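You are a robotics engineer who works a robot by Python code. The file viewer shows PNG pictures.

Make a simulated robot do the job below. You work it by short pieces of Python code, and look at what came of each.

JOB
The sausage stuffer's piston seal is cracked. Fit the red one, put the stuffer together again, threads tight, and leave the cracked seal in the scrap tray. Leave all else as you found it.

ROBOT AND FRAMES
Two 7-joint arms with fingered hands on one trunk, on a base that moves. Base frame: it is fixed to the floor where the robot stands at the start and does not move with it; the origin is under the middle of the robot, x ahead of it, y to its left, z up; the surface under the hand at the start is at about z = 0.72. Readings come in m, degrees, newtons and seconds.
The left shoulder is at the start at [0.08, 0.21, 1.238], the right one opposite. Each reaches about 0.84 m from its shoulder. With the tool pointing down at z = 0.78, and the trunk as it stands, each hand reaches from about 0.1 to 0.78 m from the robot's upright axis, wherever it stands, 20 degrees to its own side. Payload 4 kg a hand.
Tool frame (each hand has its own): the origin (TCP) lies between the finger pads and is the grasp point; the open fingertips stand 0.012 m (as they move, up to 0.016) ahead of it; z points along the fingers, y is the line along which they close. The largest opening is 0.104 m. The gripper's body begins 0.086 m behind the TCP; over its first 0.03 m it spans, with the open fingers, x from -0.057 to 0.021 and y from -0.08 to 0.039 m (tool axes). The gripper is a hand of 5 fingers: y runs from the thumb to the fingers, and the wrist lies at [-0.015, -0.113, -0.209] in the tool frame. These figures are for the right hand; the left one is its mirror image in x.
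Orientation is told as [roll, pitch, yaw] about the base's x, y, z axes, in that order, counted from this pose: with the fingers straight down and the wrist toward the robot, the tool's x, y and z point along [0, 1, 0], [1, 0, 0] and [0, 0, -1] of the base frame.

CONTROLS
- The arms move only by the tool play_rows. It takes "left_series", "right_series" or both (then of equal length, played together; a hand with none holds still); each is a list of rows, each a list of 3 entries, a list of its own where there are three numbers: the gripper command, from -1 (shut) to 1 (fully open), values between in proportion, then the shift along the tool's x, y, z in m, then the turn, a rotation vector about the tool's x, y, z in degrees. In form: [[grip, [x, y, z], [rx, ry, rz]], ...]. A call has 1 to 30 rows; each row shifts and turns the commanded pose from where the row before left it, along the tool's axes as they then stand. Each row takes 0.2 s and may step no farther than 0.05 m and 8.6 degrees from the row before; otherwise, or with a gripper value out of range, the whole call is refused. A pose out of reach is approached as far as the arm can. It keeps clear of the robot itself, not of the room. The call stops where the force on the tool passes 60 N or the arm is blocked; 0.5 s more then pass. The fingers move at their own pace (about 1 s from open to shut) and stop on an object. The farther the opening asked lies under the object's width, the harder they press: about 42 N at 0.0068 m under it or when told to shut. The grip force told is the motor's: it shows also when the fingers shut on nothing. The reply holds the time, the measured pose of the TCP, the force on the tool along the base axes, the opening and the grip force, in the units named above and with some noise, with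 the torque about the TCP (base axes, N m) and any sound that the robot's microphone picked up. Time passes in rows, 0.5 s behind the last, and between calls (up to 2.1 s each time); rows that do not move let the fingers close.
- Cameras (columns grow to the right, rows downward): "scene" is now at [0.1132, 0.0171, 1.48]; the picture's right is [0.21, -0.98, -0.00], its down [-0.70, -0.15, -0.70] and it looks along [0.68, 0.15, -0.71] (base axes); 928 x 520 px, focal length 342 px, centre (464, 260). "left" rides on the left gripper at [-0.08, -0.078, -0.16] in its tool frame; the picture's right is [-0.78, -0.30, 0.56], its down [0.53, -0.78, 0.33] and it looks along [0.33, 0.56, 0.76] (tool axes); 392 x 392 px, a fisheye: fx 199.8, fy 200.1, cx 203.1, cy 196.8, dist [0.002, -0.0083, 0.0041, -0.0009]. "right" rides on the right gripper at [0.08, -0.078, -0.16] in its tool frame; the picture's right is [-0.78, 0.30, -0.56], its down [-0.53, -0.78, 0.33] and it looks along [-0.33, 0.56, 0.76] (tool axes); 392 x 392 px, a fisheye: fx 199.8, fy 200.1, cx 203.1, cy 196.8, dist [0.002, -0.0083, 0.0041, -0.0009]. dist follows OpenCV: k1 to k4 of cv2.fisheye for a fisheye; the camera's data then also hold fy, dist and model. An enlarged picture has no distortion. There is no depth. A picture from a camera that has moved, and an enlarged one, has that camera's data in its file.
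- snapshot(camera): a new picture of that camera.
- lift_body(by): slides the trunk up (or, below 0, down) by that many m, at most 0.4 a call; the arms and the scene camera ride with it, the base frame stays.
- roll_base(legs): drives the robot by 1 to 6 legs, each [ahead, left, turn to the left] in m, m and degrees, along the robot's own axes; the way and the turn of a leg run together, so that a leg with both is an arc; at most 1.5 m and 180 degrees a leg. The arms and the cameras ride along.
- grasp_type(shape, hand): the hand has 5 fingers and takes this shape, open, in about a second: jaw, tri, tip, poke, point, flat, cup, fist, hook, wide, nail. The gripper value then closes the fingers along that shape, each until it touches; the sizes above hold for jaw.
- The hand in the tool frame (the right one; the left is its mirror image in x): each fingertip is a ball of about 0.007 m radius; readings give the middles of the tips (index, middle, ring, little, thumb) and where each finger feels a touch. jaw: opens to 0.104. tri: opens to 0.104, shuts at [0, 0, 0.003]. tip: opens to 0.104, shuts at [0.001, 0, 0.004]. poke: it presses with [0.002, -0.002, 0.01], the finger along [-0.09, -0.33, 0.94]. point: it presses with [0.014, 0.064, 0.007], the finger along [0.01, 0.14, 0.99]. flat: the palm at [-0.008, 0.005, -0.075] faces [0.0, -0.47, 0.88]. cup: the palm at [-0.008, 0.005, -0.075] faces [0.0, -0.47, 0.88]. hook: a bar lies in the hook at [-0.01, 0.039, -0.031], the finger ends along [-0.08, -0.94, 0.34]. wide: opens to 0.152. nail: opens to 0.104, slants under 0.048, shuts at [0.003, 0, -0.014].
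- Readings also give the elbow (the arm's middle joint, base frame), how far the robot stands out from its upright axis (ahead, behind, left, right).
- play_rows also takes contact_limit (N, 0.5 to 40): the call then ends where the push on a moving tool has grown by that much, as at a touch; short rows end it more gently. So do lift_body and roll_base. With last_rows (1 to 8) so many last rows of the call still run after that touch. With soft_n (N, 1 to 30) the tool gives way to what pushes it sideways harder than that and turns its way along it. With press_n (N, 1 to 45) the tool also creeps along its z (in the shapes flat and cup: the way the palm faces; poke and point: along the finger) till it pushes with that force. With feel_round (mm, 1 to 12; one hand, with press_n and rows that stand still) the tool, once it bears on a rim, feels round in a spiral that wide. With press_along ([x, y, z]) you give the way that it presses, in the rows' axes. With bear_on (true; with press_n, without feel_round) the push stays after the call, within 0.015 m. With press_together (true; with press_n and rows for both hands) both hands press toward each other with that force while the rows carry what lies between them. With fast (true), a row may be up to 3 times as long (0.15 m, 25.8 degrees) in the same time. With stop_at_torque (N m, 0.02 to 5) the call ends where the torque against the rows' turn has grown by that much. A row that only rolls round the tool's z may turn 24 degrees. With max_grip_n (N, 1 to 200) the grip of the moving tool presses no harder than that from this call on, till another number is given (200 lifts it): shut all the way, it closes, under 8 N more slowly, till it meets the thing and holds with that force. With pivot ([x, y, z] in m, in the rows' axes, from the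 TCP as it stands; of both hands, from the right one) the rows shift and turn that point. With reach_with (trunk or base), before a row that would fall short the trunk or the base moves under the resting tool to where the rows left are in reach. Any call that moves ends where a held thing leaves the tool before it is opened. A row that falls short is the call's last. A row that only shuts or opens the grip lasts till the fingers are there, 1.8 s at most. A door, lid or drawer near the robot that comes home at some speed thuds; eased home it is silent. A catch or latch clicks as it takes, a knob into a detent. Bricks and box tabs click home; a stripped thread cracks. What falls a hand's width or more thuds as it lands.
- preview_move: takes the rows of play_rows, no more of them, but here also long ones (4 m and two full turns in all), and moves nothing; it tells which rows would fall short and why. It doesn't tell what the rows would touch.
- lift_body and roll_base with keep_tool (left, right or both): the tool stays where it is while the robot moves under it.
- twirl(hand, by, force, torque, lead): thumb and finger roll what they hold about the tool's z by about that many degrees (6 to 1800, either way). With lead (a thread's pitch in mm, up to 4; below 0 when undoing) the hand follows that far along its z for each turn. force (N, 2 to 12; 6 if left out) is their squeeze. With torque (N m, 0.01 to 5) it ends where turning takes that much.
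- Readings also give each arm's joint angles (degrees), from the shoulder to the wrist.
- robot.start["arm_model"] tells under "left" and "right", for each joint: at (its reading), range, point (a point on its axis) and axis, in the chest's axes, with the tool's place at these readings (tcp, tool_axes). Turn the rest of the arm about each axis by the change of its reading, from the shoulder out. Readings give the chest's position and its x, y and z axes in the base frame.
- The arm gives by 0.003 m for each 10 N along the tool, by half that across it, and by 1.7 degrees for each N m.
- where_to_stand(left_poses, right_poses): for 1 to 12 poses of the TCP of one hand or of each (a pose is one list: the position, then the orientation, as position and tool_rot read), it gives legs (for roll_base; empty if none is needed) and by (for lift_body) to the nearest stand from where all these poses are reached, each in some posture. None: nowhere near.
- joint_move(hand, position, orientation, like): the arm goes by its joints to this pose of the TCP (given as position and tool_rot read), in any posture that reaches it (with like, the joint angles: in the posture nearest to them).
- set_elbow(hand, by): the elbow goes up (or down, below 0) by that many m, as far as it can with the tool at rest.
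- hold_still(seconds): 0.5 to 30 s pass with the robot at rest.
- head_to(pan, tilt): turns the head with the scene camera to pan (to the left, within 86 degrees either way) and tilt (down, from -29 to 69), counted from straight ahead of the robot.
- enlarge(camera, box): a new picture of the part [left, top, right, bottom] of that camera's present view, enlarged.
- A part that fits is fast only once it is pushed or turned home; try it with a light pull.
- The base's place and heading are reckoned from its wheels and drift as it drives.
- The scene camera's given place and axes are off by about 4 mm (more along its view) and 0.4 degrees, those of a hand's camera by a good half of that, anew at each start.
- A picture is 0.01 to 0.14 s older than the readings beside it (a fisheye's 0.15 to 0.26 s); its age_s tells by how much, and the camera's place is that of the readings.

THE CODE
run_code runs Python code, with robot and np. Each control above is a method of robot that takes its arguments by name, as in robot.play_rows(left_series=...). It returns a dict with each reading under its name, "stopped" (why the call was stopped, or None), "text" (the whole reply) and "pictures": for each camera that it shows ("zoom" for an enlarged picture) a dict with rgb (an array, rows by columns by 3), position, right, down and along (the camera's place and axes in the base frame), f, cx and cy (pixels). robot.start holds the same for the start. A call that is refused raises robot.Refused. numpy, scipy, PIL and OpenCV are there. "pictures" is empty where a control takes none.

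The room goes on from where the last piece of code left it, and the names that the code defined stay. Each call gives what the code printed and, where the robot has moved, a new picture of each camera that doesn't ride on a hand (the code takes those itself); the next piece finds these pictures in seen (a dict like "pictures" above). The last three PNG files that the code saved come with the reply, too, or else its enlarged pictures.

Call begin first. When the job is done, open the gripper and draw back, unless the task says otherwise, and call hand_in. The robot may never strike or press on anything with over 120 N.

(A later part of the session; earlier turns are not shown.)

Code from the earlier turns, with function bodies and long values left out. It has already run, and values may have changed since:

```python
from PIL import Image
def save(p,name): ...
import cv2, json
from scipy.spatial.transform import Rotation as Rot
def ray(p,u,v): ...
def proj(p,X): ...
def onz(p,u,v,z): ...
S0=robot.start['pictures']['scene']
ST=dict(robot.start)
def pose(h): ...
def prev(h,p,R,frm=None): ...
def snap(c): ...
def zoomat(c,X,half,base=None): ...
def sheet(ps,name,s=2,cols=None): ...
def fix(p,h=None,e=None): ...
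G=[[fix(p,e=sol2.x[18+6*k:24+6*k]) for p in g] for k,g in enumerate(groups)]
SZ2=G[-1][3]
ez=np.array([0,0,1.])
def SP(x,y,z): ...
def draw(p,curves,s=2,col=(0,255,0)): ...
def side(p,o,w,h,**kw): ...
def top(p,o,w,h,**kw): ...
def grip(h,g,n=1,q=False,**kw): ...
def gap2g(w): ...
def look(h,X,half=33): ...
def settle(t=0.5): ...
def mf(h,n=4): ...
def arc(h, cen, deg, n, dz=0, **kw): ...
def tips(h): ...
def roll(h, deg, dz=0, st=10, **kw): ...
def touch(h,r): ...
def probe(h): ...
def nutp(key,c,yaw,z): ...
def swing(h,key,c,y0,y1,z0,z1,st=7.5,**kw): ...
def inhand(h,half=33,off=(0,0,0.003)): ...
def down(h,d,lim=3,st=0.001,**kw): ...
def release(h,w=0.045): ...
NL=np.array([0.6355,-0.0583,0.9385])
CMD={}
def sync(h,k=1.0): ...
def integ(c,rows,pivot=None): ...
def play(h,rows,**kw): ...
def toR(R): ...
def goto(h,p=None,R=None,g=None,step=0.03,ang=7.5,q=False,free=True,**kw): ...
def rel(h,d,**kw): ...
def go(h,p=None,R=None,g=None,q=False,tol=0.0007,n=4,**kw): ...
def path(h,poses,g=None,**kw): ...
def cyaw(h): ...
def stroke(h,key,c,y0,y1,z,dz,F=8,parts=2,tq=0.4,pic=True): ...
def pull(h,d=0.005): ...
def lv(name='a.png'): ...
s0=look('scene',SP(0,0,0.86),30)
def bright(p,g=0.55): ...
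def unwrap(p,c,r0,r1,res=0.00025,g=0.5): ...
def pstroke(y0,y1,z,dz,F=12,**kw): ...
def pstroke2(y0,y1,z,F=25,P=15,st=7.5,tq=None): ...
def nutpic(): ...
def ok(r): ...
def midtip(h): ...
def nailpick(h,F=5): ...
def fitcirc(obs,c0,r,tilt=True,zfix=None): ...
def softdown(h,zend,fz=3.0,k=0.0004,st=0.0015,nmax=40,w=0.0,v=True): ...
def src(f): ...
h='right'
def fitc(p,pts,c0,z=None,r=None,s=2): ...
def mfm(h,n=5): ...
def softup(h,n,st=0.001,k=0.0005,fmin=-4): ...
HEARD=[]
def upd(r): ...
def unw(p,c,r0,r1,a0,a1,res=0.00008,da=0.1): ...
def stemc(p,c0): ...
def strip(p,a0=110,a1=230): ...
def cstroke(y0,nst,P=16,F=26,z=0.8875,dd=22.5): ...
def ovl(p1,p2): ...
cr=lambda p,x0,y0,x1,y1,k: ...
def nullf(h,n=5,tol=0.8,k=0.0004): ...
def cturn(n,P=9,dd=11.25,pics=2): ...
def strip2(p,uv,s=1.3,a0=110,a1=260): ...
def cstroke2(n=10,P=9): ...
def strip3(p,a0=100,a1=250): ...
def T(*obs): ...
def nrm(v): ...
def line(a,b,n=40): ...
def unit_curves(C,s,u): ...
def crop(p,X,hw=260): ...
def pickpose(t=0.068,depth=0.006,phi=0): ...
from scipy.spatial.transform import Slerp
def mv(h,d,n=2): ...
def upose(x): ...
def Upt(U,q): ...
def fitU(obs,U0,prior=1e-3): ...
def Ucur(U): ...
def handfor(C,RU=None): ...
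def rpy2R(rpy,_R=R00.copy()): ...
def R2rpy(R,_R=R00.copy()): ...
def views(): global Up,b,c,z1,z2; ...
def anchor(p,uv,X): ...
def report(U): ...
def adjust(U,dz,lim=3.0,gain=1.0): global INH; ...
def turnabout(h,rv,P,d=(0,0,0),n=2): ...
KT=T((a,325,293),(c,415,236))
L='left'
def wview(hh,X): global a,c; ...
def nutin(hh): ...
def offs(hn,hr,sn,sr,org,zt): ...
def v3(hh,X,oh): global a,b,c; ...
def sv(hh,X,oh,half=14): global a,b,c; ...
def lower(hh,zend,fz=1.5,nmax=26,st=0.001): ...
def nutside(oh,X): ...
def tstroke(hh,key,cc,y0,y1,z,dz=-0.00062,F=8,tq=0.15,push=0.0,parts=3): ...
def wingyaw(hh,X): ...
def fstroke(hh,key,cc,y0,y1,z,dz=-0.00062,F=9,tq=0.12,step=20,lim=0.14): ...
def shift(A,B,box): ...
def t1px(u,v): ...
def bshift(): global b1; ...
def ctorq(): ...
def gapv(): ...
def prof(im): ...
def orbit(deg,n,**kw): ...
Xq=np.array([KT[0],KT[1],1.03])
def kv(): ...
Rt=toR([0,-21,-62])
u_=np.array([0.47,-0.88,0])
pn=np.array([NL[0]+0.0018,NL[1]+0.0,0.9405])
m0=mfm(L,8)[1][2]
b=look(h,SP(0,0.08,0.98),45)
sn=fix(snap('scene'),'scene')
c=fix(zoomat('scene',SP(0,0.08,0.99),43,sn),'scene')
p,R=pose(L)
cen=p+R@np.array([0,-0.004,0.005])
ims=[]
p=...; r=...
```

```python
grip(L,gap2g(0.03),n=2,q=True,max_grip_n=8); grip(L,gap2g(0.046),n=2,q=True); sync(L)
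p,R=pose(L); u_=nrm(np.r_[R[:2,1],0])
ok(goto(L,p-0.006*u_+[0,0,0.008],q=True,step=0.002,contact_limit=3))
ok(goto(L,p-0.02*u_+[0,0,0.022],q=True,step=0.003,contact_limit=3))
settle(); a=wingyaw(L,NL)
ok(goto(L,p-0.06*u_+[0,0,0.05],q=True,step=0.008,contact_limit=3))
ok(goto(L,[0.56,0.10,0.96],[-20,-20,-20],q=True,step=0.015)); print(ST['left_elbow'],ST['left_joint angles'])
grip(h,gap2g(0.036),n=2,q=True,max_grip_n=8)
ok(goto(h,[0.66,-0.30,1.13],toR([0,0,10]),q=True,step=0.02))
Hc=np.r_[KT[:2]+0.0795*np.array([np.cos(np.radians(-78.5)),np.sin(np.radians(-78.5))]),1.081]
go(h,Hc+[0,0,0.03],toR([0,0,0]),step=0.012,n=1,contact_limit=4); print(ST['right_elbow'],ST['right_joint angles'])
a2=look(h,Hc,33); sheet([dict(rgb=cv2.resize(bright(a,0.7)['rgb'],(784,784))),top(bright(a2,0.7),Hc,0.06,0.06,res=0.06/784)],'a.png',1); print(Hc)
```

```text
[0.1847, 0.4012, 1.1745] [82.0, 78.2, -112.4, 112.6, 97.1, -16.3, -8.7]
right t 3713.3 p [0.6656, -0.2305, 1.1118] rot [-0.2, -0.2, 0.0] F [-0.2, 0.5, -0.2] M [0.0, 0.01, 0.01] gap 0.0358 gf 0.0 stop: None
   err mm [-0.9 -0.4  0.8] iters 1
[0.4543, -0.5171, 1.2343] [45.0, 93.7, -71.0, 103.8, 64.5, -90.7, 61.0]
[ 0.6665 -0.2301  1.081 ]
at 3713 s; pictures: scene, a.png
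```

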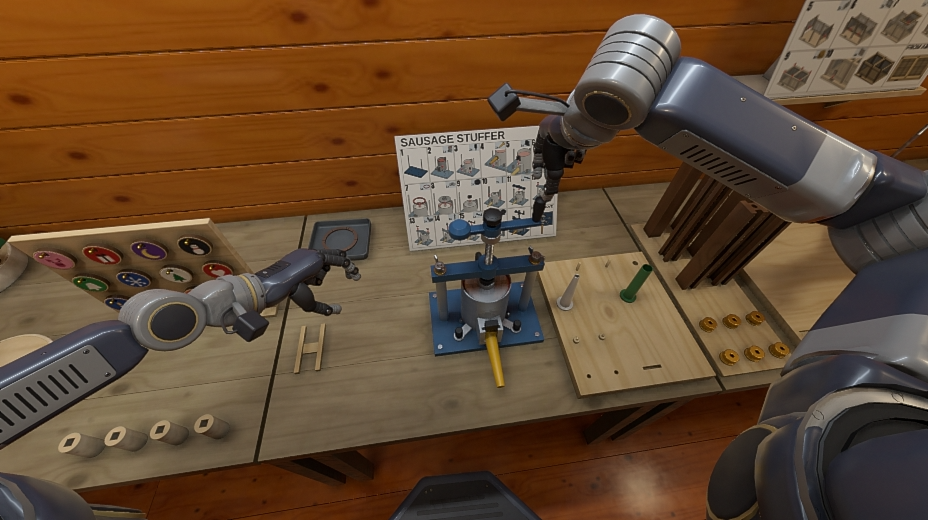

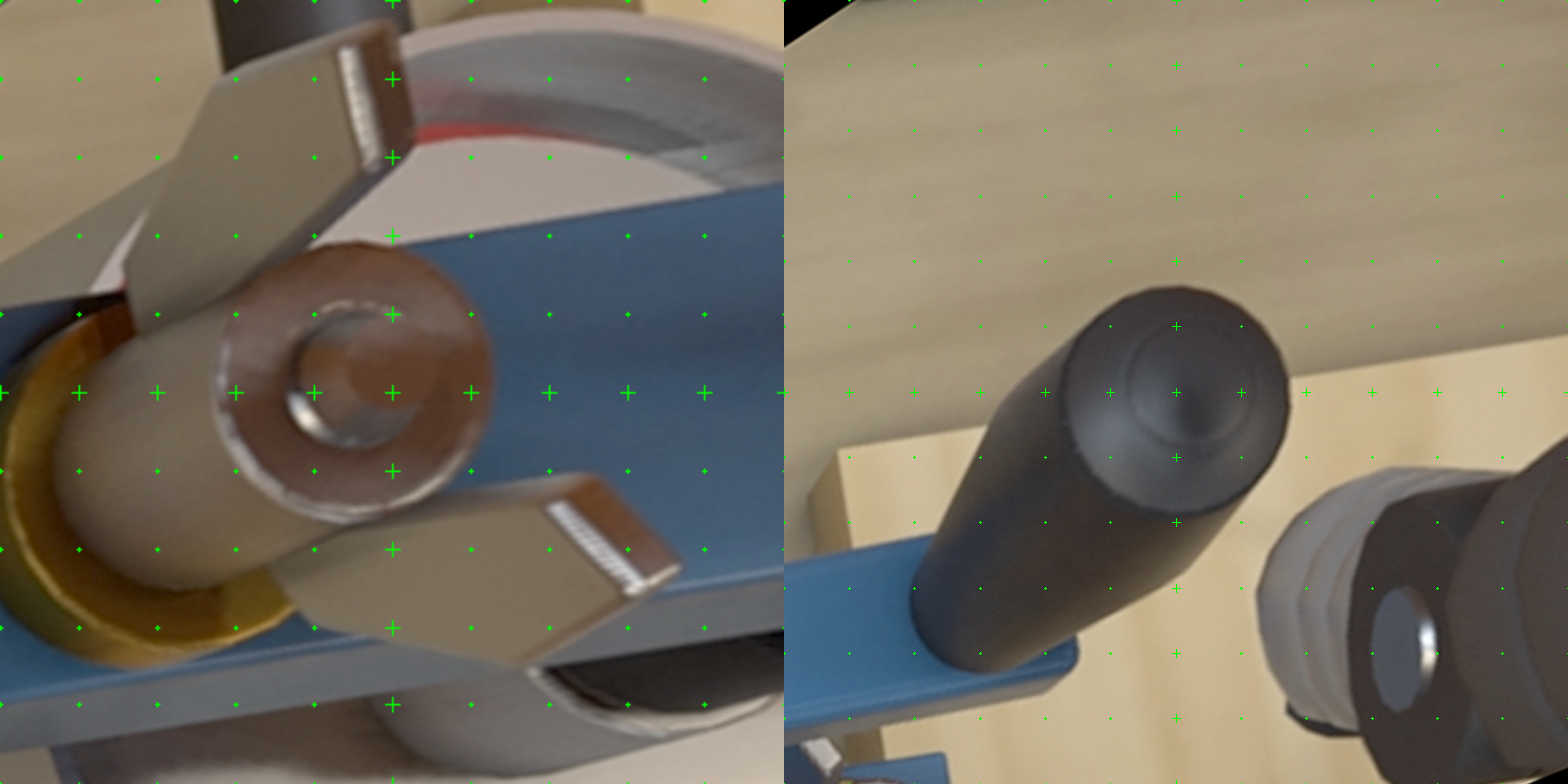

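```python
ok(goto(h,Hc+[0,0,0.05],q=True,step=0.01)); grip(h,gap2g(0.052),n=2,q=True,max_grip_n=8)
ok(goto(h,[KT[0],KT[1],1.12],toR([0,0,32]),q=True,step=0.012))
go(h,[KT[0]+0.0015,KT[1]+0.0015,1.075],toR([0,0,32]),step=0.006,n=1,contact_limit=4,q=True)
go(h,[KT[0]+0.0015,KT[1]+0.0015,1.0555],toR([0,0,32]),step=0.004,n=1,contact_limit=3)
m0=mfm(h,8)[1][2]; print(m0)
def kv2(): return top(bright(look(h,np.r_[KT[:2],1.056],40),0.6),np.r_[KT[:2],1.059],0.06,0.06,res=0.06/450)
def kv(): return side(bright(look(L,Xq,24),0.6),Xq+[0,0,0.004],0.05,0.08,res=0.08/560,grid=0.01)
ims=[kv()]
grip(h,-1,n=1,max_grip_n=6,q=True); print(nullf(h)); grip(h,-1,n=3,max_grip_n=16,q=True); print(nullf(h),ST['right_touch'])
for i in range(7):
    r=roll(h,-3,st=1.5,stop_at_torque=0.2); m1=r['right_moment'][2]; f,m=mfm(h,3); print('  yaw',ST[h+'_tool_rot'][2],'gap',ST[h+'_finger_gap'],f,'Mz %.3f %.3f'%(m1-m0,m[2]-m0),r['stopped'])
    ims.append(kv())
    if r['stopped'] or (3*m[2]+m1)/4-m0>0.255: break
sheet(ims,'a.png',1,4); print(HEARD)
```

```text
right t 3723.7 p [0.6529, -0.1499, 1.0545] rot [0.2, -0.3, 31.9] F [-0.5, 1.4, 1.2] M [0.0, -0.01, -0.02] gap 0.0511 gf 0.0 stop: None
   err mm [ 0.8  0.8 -1. ] iters 1
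-0.008
[0.49 0.2  0.28]
[0.49 0.03 0.  ] [[0.0066, 0.0149, 0.0034], [-0.0076, 0.0148, 0.0024], None, None, [0.0001, -0.0178, 0.0024]]
  yaw 29.3 gap 0.0264 [-0.93  0.7  -0.1 ] Mz 0.058 0.065 None
  yaw 26.4 gap 0.0253 [-0.37  1.4  -1.23] Mz 0.088 0.131 None
  yaw 23.3 gap 0.0255 [0.97 1.2  0.4 ] Mz 0.198 0.228 None
  yaw 20.3 gap 0.0256 [ 0.17  1.23 -0.13] Mz 0.218 0.248 None
  yaw 17.5 gap 0.0257 [-0.4   0.8   0.23] Mz 0.228 0.251 None
  yaw 14.6 gap 0.0256 [-0.6   0.27  0.1 ] Mz 0.248 0.275 None
[(3321.7, 'pop'), (3360.6, 'snap')]
at 3744 s; pictures: scene, a.png
```

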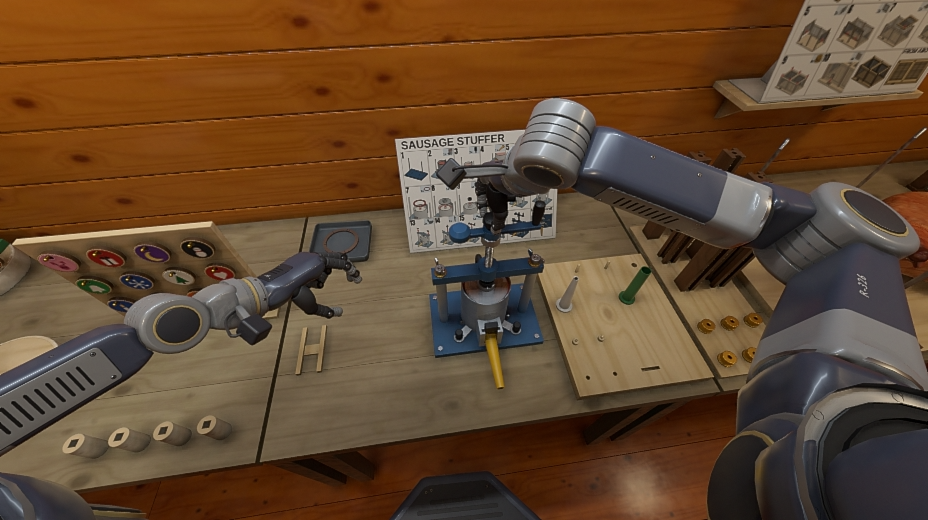

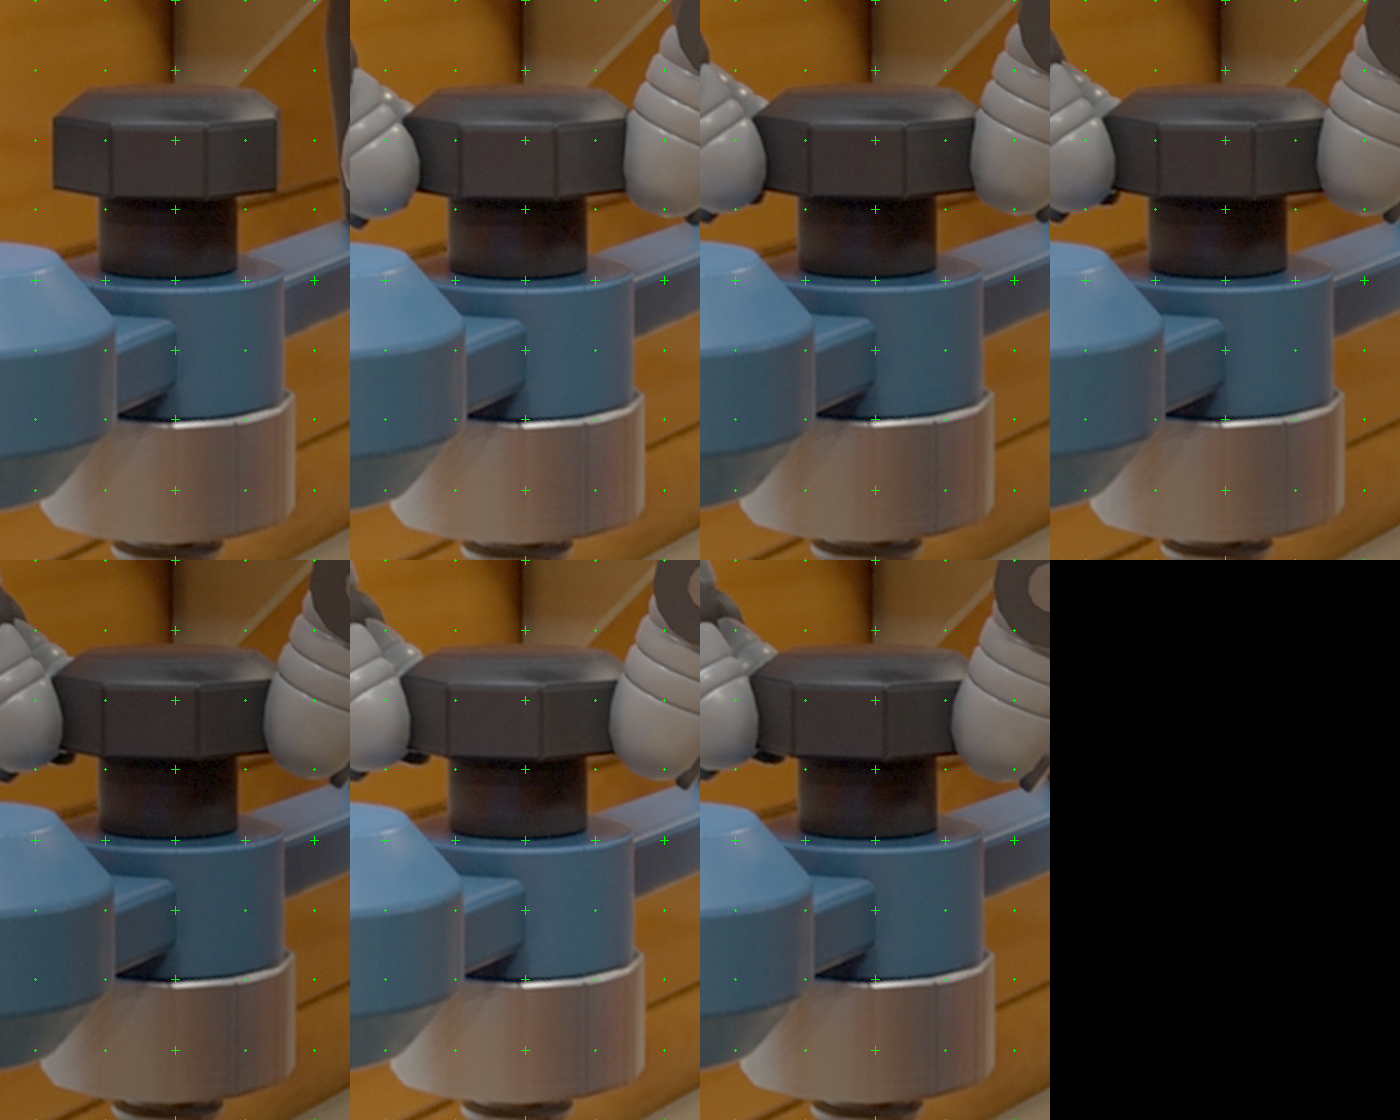

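```python
release(h,0.052); sync(h)
ok(goto(h,pose(h)[0]+[0,0,0.055],step=0.006,contact_limit=4,q=True))
ok(goto(h,[0.64,-0.33,1.13],toR([0,0,40]),q=True))
ok(goto(h,[0.60,-0.45,1.02],toR([0,0,30]),q=True)); settle()
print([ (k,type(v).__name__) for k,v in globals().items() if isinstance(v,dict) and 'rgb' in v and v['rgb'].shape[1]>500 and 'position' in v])
print(list(robot.start['pictures'].keys()), [ (np.round(G[k][1]['position'],3),G[k][1]['rgb'].shape) for k in (17,)])
sn=fix(snap('scene'),'scene'); S_0=G[17][1]
Image.fromarray(np.vstack([cv2.resize(S_0['rgb'][90:330,300:680],None,fx=3,fy=3,interpolation=cv2.INTER_CUBIC),cv2.resize(sn['rgb'][90:330,300:680],None,fx=3,fy=3,interpolation=cv2.INTER_CUBIC)])).save('a.png')
```

```text
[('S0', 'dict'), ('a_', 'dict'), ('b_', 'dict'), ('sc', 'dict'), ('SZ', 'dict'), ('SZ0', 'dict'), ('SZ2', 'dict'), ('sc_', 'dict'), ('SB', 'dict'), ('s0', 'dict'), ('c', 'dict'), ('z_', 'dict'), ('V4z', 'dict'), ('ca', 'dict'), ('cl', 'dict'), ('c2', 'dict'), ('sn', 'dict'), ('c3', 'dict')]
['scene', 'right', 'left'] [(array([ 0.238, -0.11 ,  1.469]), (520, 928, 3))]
at 3755 s; pictures: scene, a.png
```

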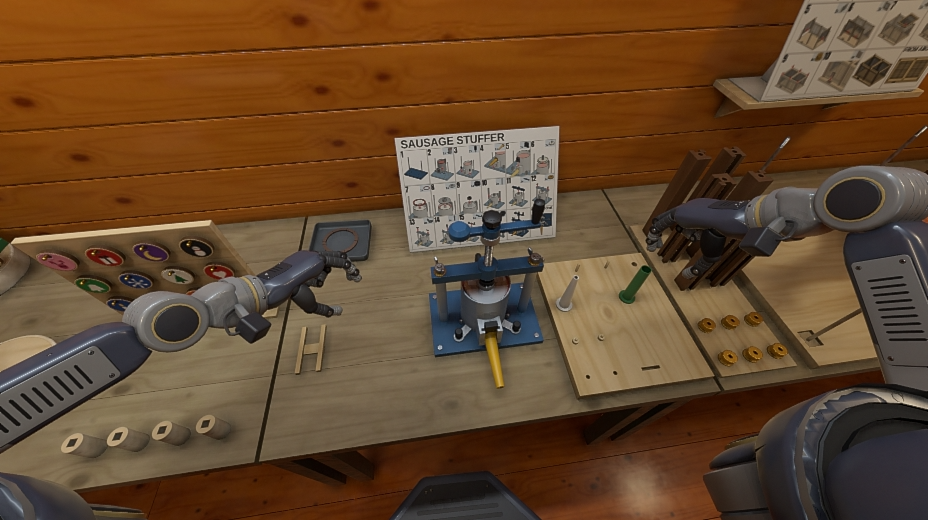

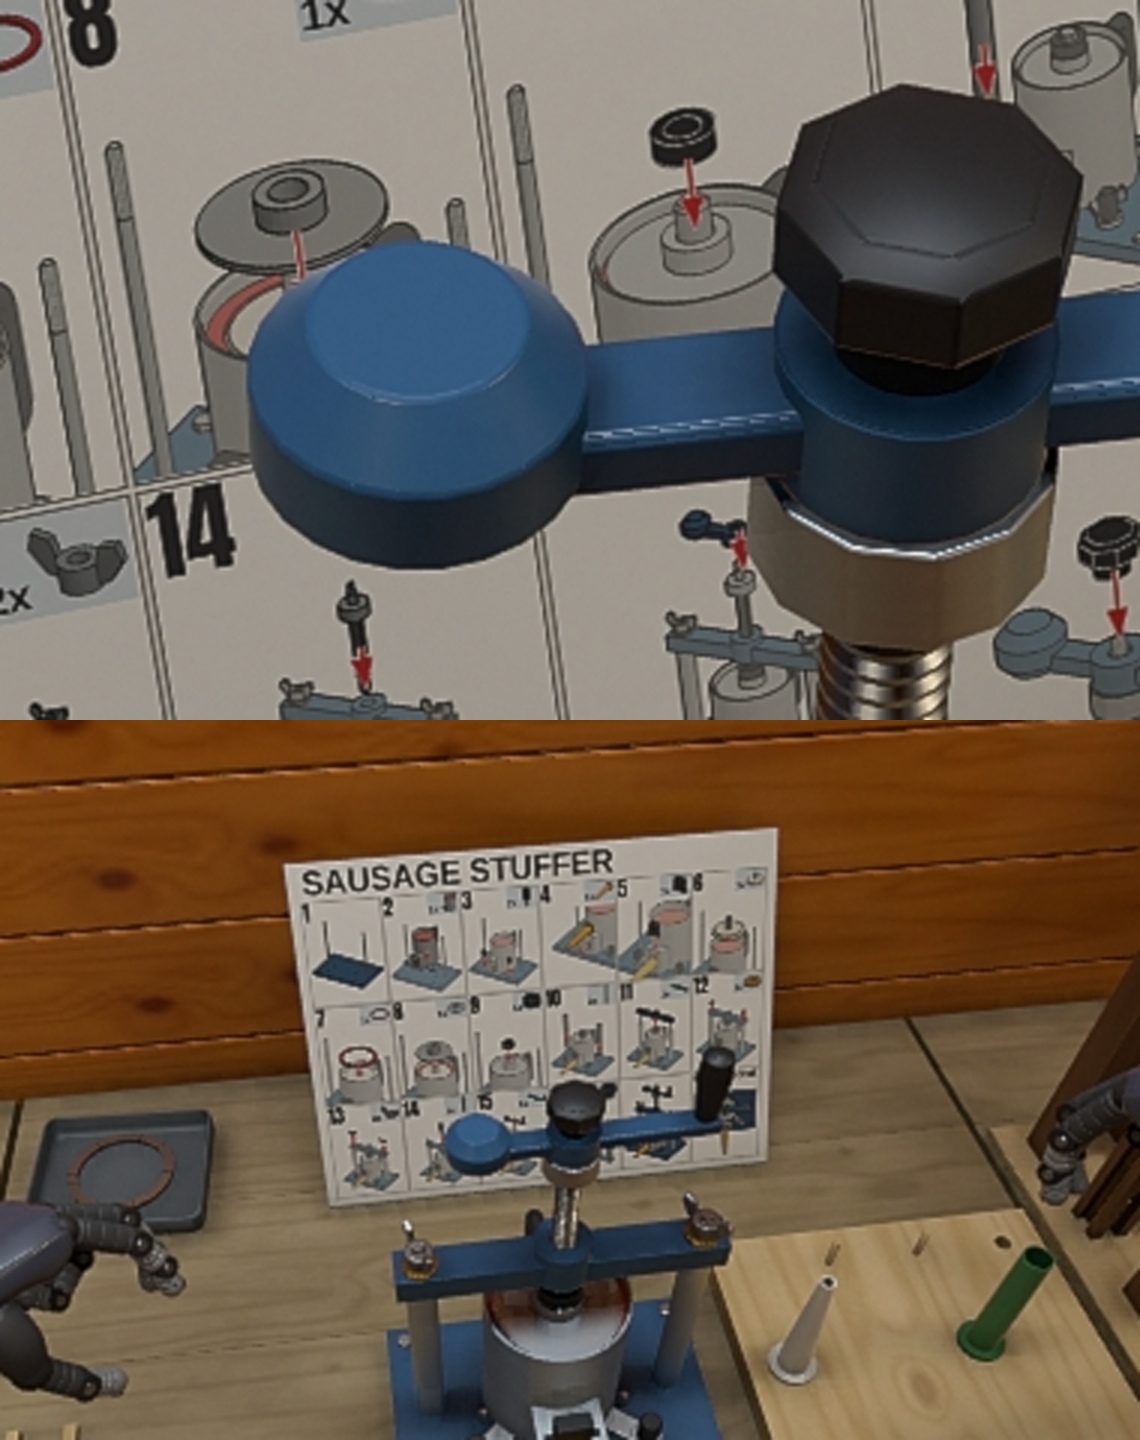

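```python
st0=robot.start['pictures']['scene']
for n_,p_ in (('start',st0),('S0',S0),('s0',s0),('SZ2',SZ2)): print(n_,np.round(p_['position'],3),np.round(p_['along'],2),round(p_['f']))
Image.fromarray(np.vstack([np.hstack([st0['rgb'],S0['rgb']]),np.hstack([s0['rgb'],SZ2['rgb']])])).save('a.png')
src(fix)
```

```text
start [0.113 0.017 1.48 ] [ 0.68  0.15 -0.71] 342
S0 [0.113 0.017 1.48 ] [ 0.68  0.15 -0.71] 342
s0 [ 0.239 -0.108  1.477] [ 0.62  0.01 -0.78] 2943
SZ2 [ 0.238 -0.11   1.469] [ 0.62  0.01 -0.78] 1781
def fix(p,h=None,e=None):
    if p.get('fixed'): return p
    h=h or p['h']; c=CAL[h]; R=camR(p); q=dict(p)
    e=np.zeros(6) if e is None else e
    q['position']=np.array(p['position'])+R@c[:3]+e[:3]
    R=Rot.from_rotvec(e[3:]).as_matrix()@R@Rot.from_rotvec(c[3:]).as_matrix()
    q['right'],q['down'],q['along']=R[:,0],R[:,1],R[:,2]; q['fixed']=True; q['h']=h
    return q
at 3755 s; pictures: a.png
```

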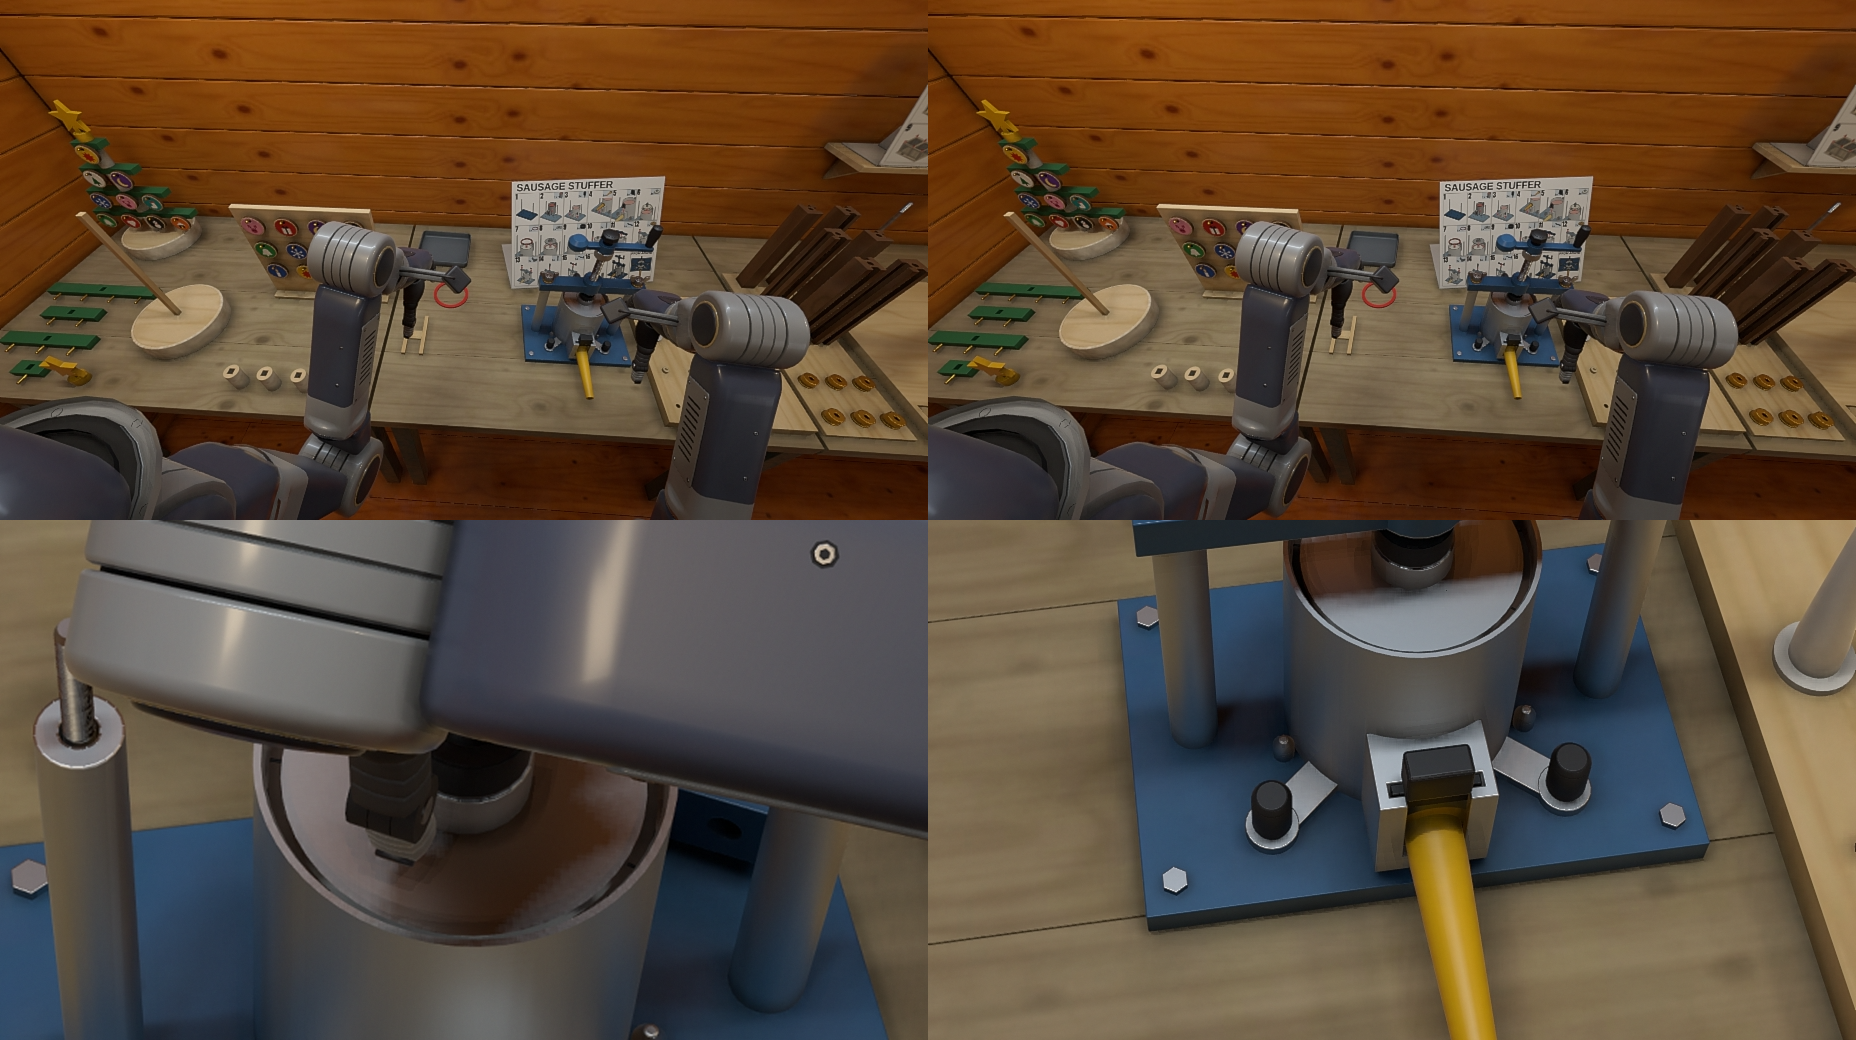

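```python
from scipy.optimize import least_squares
def shc(x,W,H,al):
    c0=np.array([x[0],x[1],0.7215]); e=np.array([-np.sin(x[2]),np.cos(x[2]),0]); n=np.array([np.cos(x[2]),np.sin(x[2]),0]); up=n*np.sin(al)+ez*np.cos(al)
    return dict(BL=c0+e*W/2,BR=c0-e*W/2,TL=c0+e*W/2+up*H,TR=c0-e*W/2+up*H)
s00=fix(st0,'scene'); so=dict(sn); so['position']=np.array([0.2377,-0.11,1.4693])
obsN={'TL':(394.7,138),'TR':(559.3,126),'BL':(410,252),'BR':(556,236.7)}
obs0={'TL':(512,181.5),'TR':(665,177),'BL':(513,288)}
obs1={'TL':(396,163),'TR':(561,138),'BL':(418,279),'BR':(563,246)}
def res(v):
    W,H,al=v[6:]; N=shc(v[:3],W,H,al); O=shc(v[3:6],W,H,al)
    return np.concatenate([proj(sn,N[k])-u for k,u in obsN.items()]+[proj(s00,O[k])-u for k,u in obs0.items()]+[0.5*(proj(so,O[k])-u) for k,u in obs1.items()])
fit=least_squares(res,[0.88,-0.16,0.16,0.80,-0.16,0.2,0.42,0.3,0.35]); v=fit.x; print(np.round(v,3),np.round(res(v),1))
SHW,SHH,SHA=v[6:]; SHN=v[:3].copy(); SHO=v[3:6].copy(); print('now',SHN[:2],np.degrees(SHN[2]),'orig',SHO[:2],np.degrees(SHO[2]),np.degrees(SHA))
for k,p_ in shc(SHN,SHW,SHH,SHA).items(): print(k,np.round(p_,3),np.round(shc(SHO,SHW,SHH,SHA)[k],3))
sync(L); ok(goto(L,[0.68,0.17,1.0],[-10,-35,-25],q=True,step=0.02)); settle()
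b=fix(snap(L),L); b2=look(L,np.array([0.92,0.03,0.85]),70); sheet([bright(b,0.7),bright(b2,0.7)],'a.png',2)
```

```text
[ 0.884 -0.16   0.156  0.829 -0.189  0.283  0.422  0.301  0.526] [ 0.3  0.3 -0.1  0.1  0.1 -0.1 -0.4  0.  -0.1  0.5 -0.1 -0.5 -1.4  0.6
  0.6 -0.3  0.6 -0.8  1.  -0.7  0.7  0.2]
now [ 0.8841 -0.1599] 8.959117241891528 orig [ 0.8288 -0.1889] 16.229074478935846 30.16375252255128
BL [0.851 0.049 0.722] [0.77  0.014 0.722]
BR [ 0.917 -0.369  0.722] [ 0.888 -0.392  0.722]
TL [1.001 0.072 0.982] [0.915 0.056 0.982]
TR [ 1.067 -0.345  0.982] [ 1.033 -0.349  0.982]
at 3758 s; pictures: scene, a.png
```

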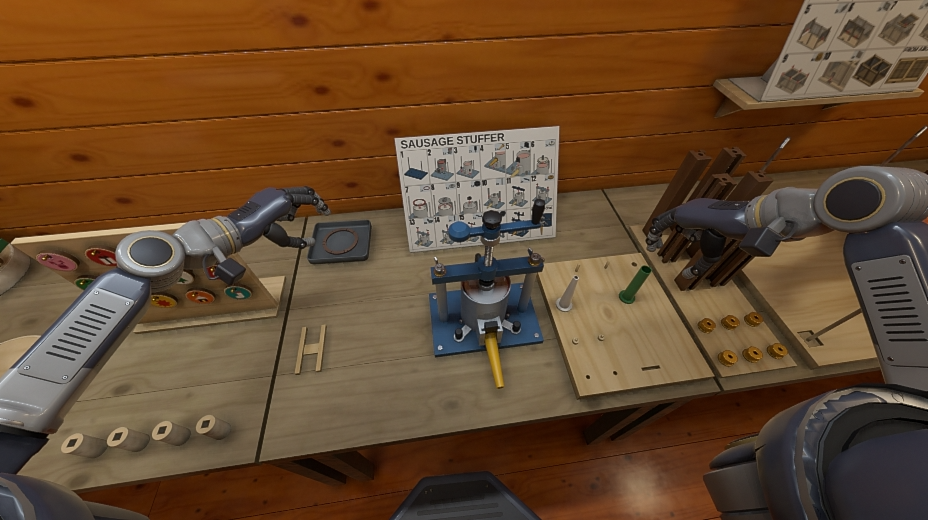

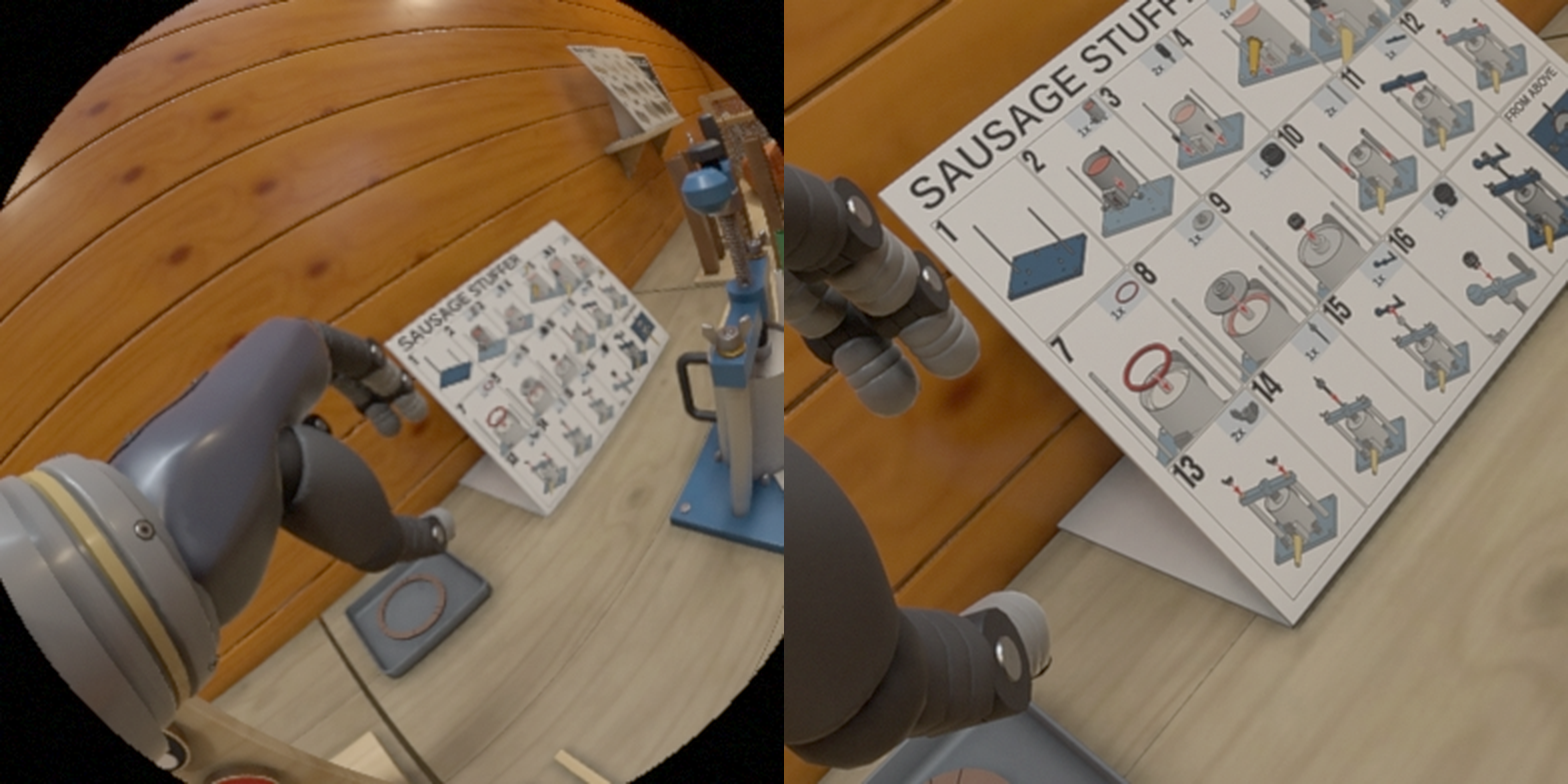

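```python
def shax(x):
    e=np.array([-np.sin(x[2]),np.cos(x[2]),0]); n=np.array([np.cos(x[2]),np.sin(x[2]),0]); up=n*np.sin(SHA)+ez*np.cos(SHA); nf=-n*np.cos(SHA)+ez*np.sin(SHA); return e,up,nf
def shgrip(x,s=0.10,ins=0.022,tilt=25):
    e,up,nf=shax(x); E=shc(x,SHW,SHH,SHA)['BL']+up*s-e*ins-nf*0.002
    c_,s_=np.cos(np.radians(tilt)),np.sin(np.radians(tilt)); zz=-e*c_-nf*s_; yy=-nf*c_+e*s_
    return E,np.column_stack([np.cross(yy,zz),yy,zz])
print('BL check',onz(b2,(1293-784)/2,627/2,0.7215),'foot back',onz(b2,(1058-784)/2,527/2,0.7235))
E,Rg=shgrip(SHN); print(E,E+Rg@[0.015,-0.113,-0.209],np.round(R2rpy(Rg),1))
r=upd(robot.lift_body(by=-0.15,keep_tool='both')); sync(h); sync(L); print(ST['chest position'],r['stopped'],ST['right_elbow'],ST['left_elbow'])
e,up,nf=shax(SHN)
print(prev(L,E+0.08*e+[0,0,0.03],Rg)['text']); print(prev(L,E,Rg)['text'])
```

```text
BL check [0.8502 0.0484 0.7215] foot back [1.0351 0.0799 0.7235]
[0.906 0.035 0.807] [0.7136 0.1481 0.8898] [-76.2  27.1  37.3]
[0.1332, -0.1124, 1.0764] None [0.2906, -0.6051, 1.0399] [0.2308, 0.4005, 1.0427]
every row is in reach
left fingertips at the last pose, as now bent (base frame): [[0.922, 0.129, 0.83], [0.914, 0.128, 0.815], [0.849, 0.156, 0.83], [0.839, 0.16, 0.821], [0.874, 0.096, 0.85]]
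every row is in reach
left fingertips at the last pose, as now bent (base frame): [[0.935, 0.05, 0.8], [0.927, 0.049, 0.785], [0.862, 0.077, 0.8], [0.852, 0.081, 0.791], [0.887, 0.017, 0.82]]
at 3761 s; pictures: scene
```

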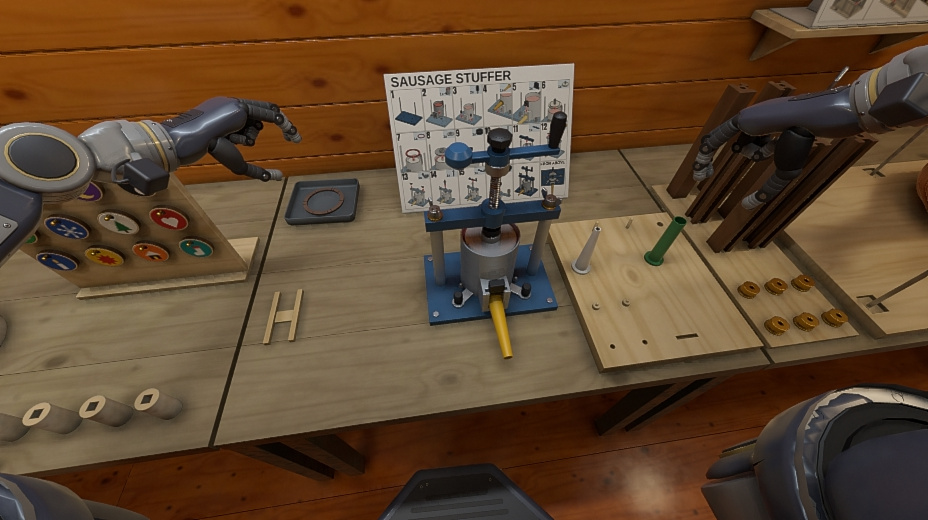

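```python
grip(L,gap2g(0.055),n=2,q=True,max_grip_n=10)
p0,Ra=CMD[L]; sl=Slerp([0,1],Rot.from_matrix([Ra,Rg])); pl=E+0.09*e+[-0.03,0,0.07]
for t in (0.34,0.67,1.0):
    ok(goto(L,p0+(pl-p0)*t,sl(t).as_matrix(),q=True,ang=5,contact_limit=5)); print(ST['left_elbow'],ST['left_joint angles'])
r=go(L,E+0.06*e,Rg,step=0.008,n=1,contact_limit=3); ok(r); print(ST['left_elbow'],ST['left_joint angles'])
C_=shc(SHN,SHW,SHH,SHA)
a=look(L,E+0.02*e,70); sn2=fix(snap('scene'),'scene'); c=fix(zoomat('scene',E+0.03*e,60,sn2),'scene')
save(draw(bright(a,0.8),[line(C_['BL'],C_['TL'],40),E]),'a.png'); save(draw(c,[line(C_['BL'],C_['TL'],40),E],s=1),'b.png')
```

```text
[0.2807, 0.3901, 1.0514] [62.4, 84.0, -90.5, 84.1, 119.0, -20.6, 3.8]
[0.3358, 0.3671, 1.0593] [50.8, 85.4, -100.6, 72.2, 126.2, -12.6, 33.1]
[0.392, 0.3238, 1.0546] [37.4, 84.3, -107.2, 56.6, 137.7, -12.2, 58.6]
left t 3778.0 p [0.8965, 0.0935, 0.8083] rot [-76.2, 27.1, 37.4] F [-0.4, -0.1, -0.3] M [-0.01, -0.01, 0.01] gap 0.0538 gf 0.1 stop: None
   err mm [-0.2 -0.8  1.3] iters 1
[0.4224, 0.2681, 0.9792] [25.5, 70.8, -94.3, 38.0, 134.9, -15.5, 46.2]
at 3778 s; pictures: scene, a.png, b.png
```

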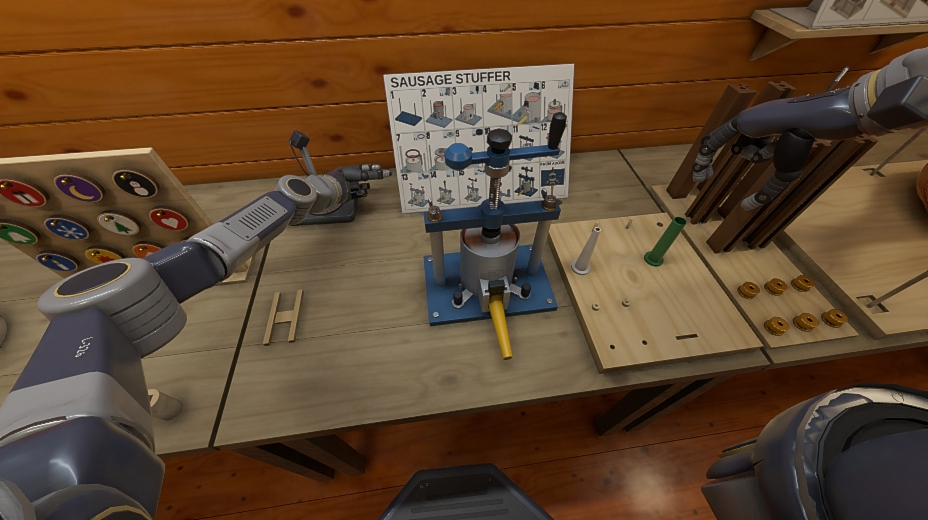

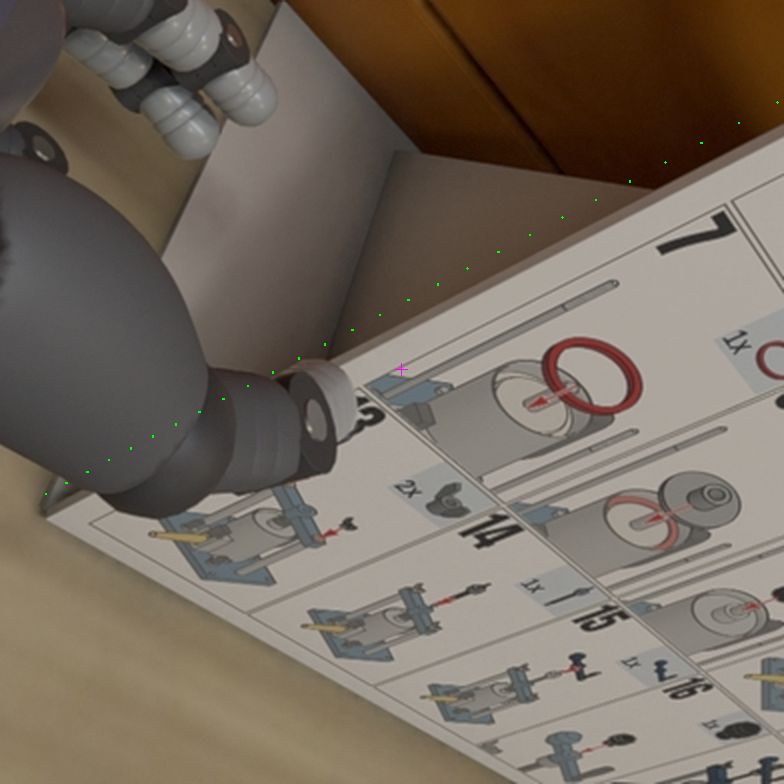

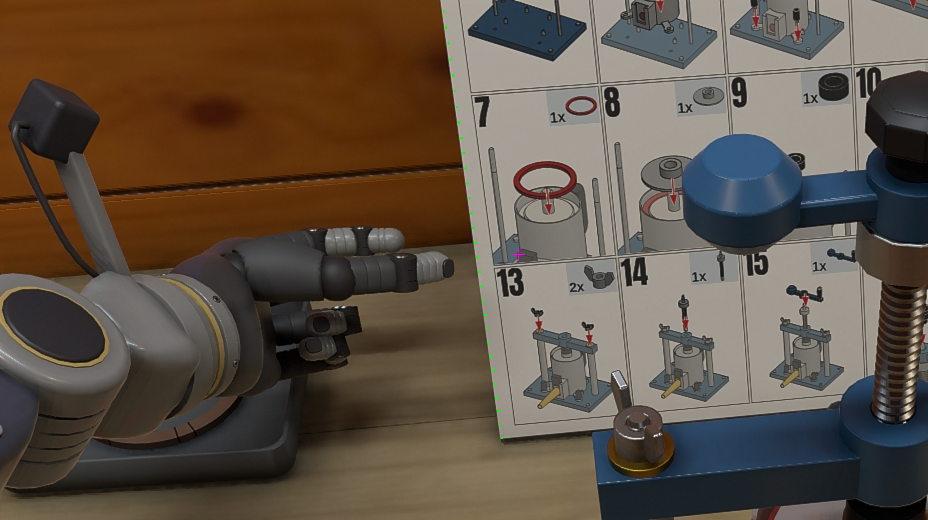

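```python
def plane(p_,uv1,uv2):
    c1,d1=ray(p_,*uv1); _,d2=ray(p_,*uv2); n=nrm(np.cross(d1,d2)); return n,n@c1
n1,k1=plane(a,(45/2,517/2),(780/2,143/2)); n2,k2=plane(c,(500,437),(440,0))
def edge_at(z): return np.linalg.solve(np.array([n1,n2,ez]),[k1,k2,z])
print(edge_at(0.7215),edge_at(0.807),edge_at(0.95)); dd=edge_at(0.95)-edge_at(0.7215); print(np.degrees(np.arctan2(np.linalg.norm(dd[:2]),dd[2])))
E2=edge_at(0.807)-0.02*e-0.0015*nf; print(E2,E)
ok(goto(L,E2+0.055*e,Rg,q=True,step=0.004,contact_limit=2))
r=goto(L,E2,Rg,step=0.004,contact_limit=2); ok(r); settle(); print(ST['left_elbow'],ST['left_joint angles'])
a1=look(L,E2,60); save(draw(bright(a1,0.8),[]),'a.png')
```

```text
[0.8429 0.0479 0.7215] [0.8908 0.0555 0.807 ] [0.9708 0.0681 0.95  ]
29.52795539993084
[0.8952 0.0359 0.8062] [0.906 0.035 0.807]
left t 3782.2 p [0.8957, 0.0368, 0.807] rot [-76.1, 27.1, 37.4] F [-0.8, -0.1, 0.9] M [-0.04, -0.01, 0.01] gap 0.0538 gf 0.0 stop: None
[0.441, 0.2518, 1.0022] [20.9, 74.4, -105.0, 42.4, 133.8, -6.6, 59.6]
at 3783 s; pictures: scene, a.png
```

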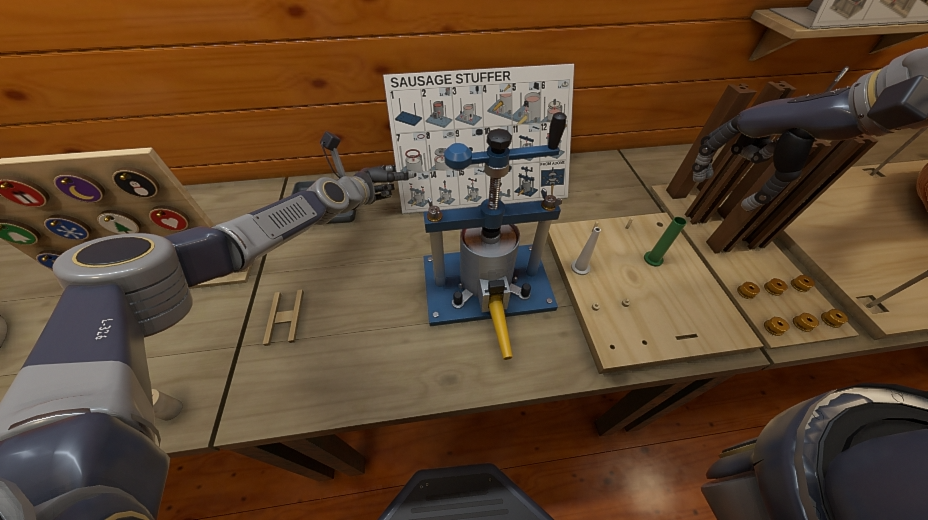

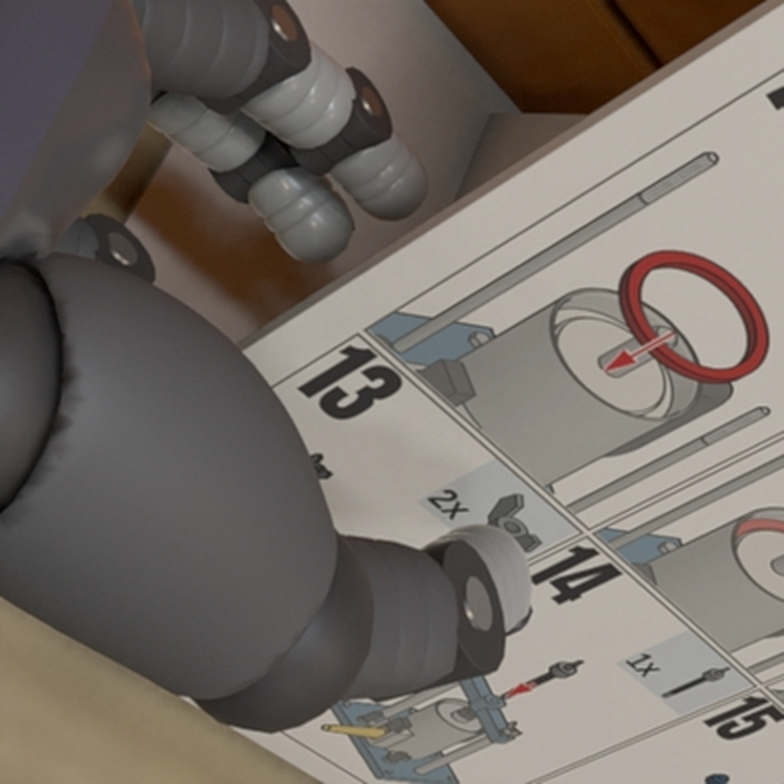

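```python
grip(L,gap2g(0.02),n=2,q=True,max_grip_n=10); r=grip(L,-1,n=4,max_grip_n=12); print(r.get('left_touch')); print(nullf(L,n=3,tol=1.0))
sync(L); PG,RG=pose(L); dE=shgrip(SHO)[0]-shgrip(SHN)[0]; dyaw=np.degrees(SHO[2]-SHN[2]); print(dE,dyaw)
def shpose(t,extra_yaw=0): return PG+dE*t, Rot.from_rotvec([0,0,np.radians(dyaw*t+extra_yaw)]).as_matrix()@RG
for t in (0.12,0.24,0.36):
    r=goto(L,*shpose(t),step=0.003,contact_limit=7,q=True,free=False); print(t,mfm(L,2),r['stopped'])
    if r['stopped']: break
sn2=fix(snap('scene'),'scene')
def shview():
    global sn2,c
    sn2=fix(snap('scene'),'scene'); c=fix(zoomat('scene',np.array([0.92,-0.16,0.86]),165,sn2),'scene')
    def ol(x):
        C_=shc(x,SHW,SHH,SHA); return [line(C_[i],C_[j],30) for i,j in (('BL','BR'),('BR','TR'),('TR','TL'),('TL','BL'))]
    save(draw(c,ol(SHO)+list(shc(SHN,SHW,SHH,SHA).values()),s=1),'a.png')
shview()
```

```text
left t 3787.2 p [0.895, 0.0376, 0.8075] rot [-76.2, 27.1, 37.2] F [0.3, -1.4, 0.8] M [-0.06, 0.01, -0.08] gap 0.0 gf 12.0 stop: None
   > left_mean force: [0.01, -0.41, -0.02]
   > left_touch: [[-0.0091, 0.0021, 0.0018], [0.0084, 0.0012, 0.0017], -, -, [-0.0009, -0.0029, 0.0052]]
   > right_mean force: [0.04, -0.11, -0.05]
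   > left joints allow a turn about the tool's z of: [10.0, -50.0]
[[-0.0091, 0.0021, 0.0018], [0.0084, 0.0012, 0.0017], None, None, [-0.0009, -0.0029, 0.0052]]
[-0.07 -0.77 -0.01]
[-0.0802 -0.0278  0.    ] 7.269957237044316
0.12 (array([1.5 , 0.95, 2.3 ]), array([-0.035, -0.005, -0.075])) None
0.24 (array([1.45, 0.25, 2.85]), array([-0.035, -0.005, -0.055])) None
0.36 (array([1.25, 0.75, 2.45]), array([-0.025, -0.02 , -0.03 ])) None
at 3793 s; pictures: scene, a.png
```

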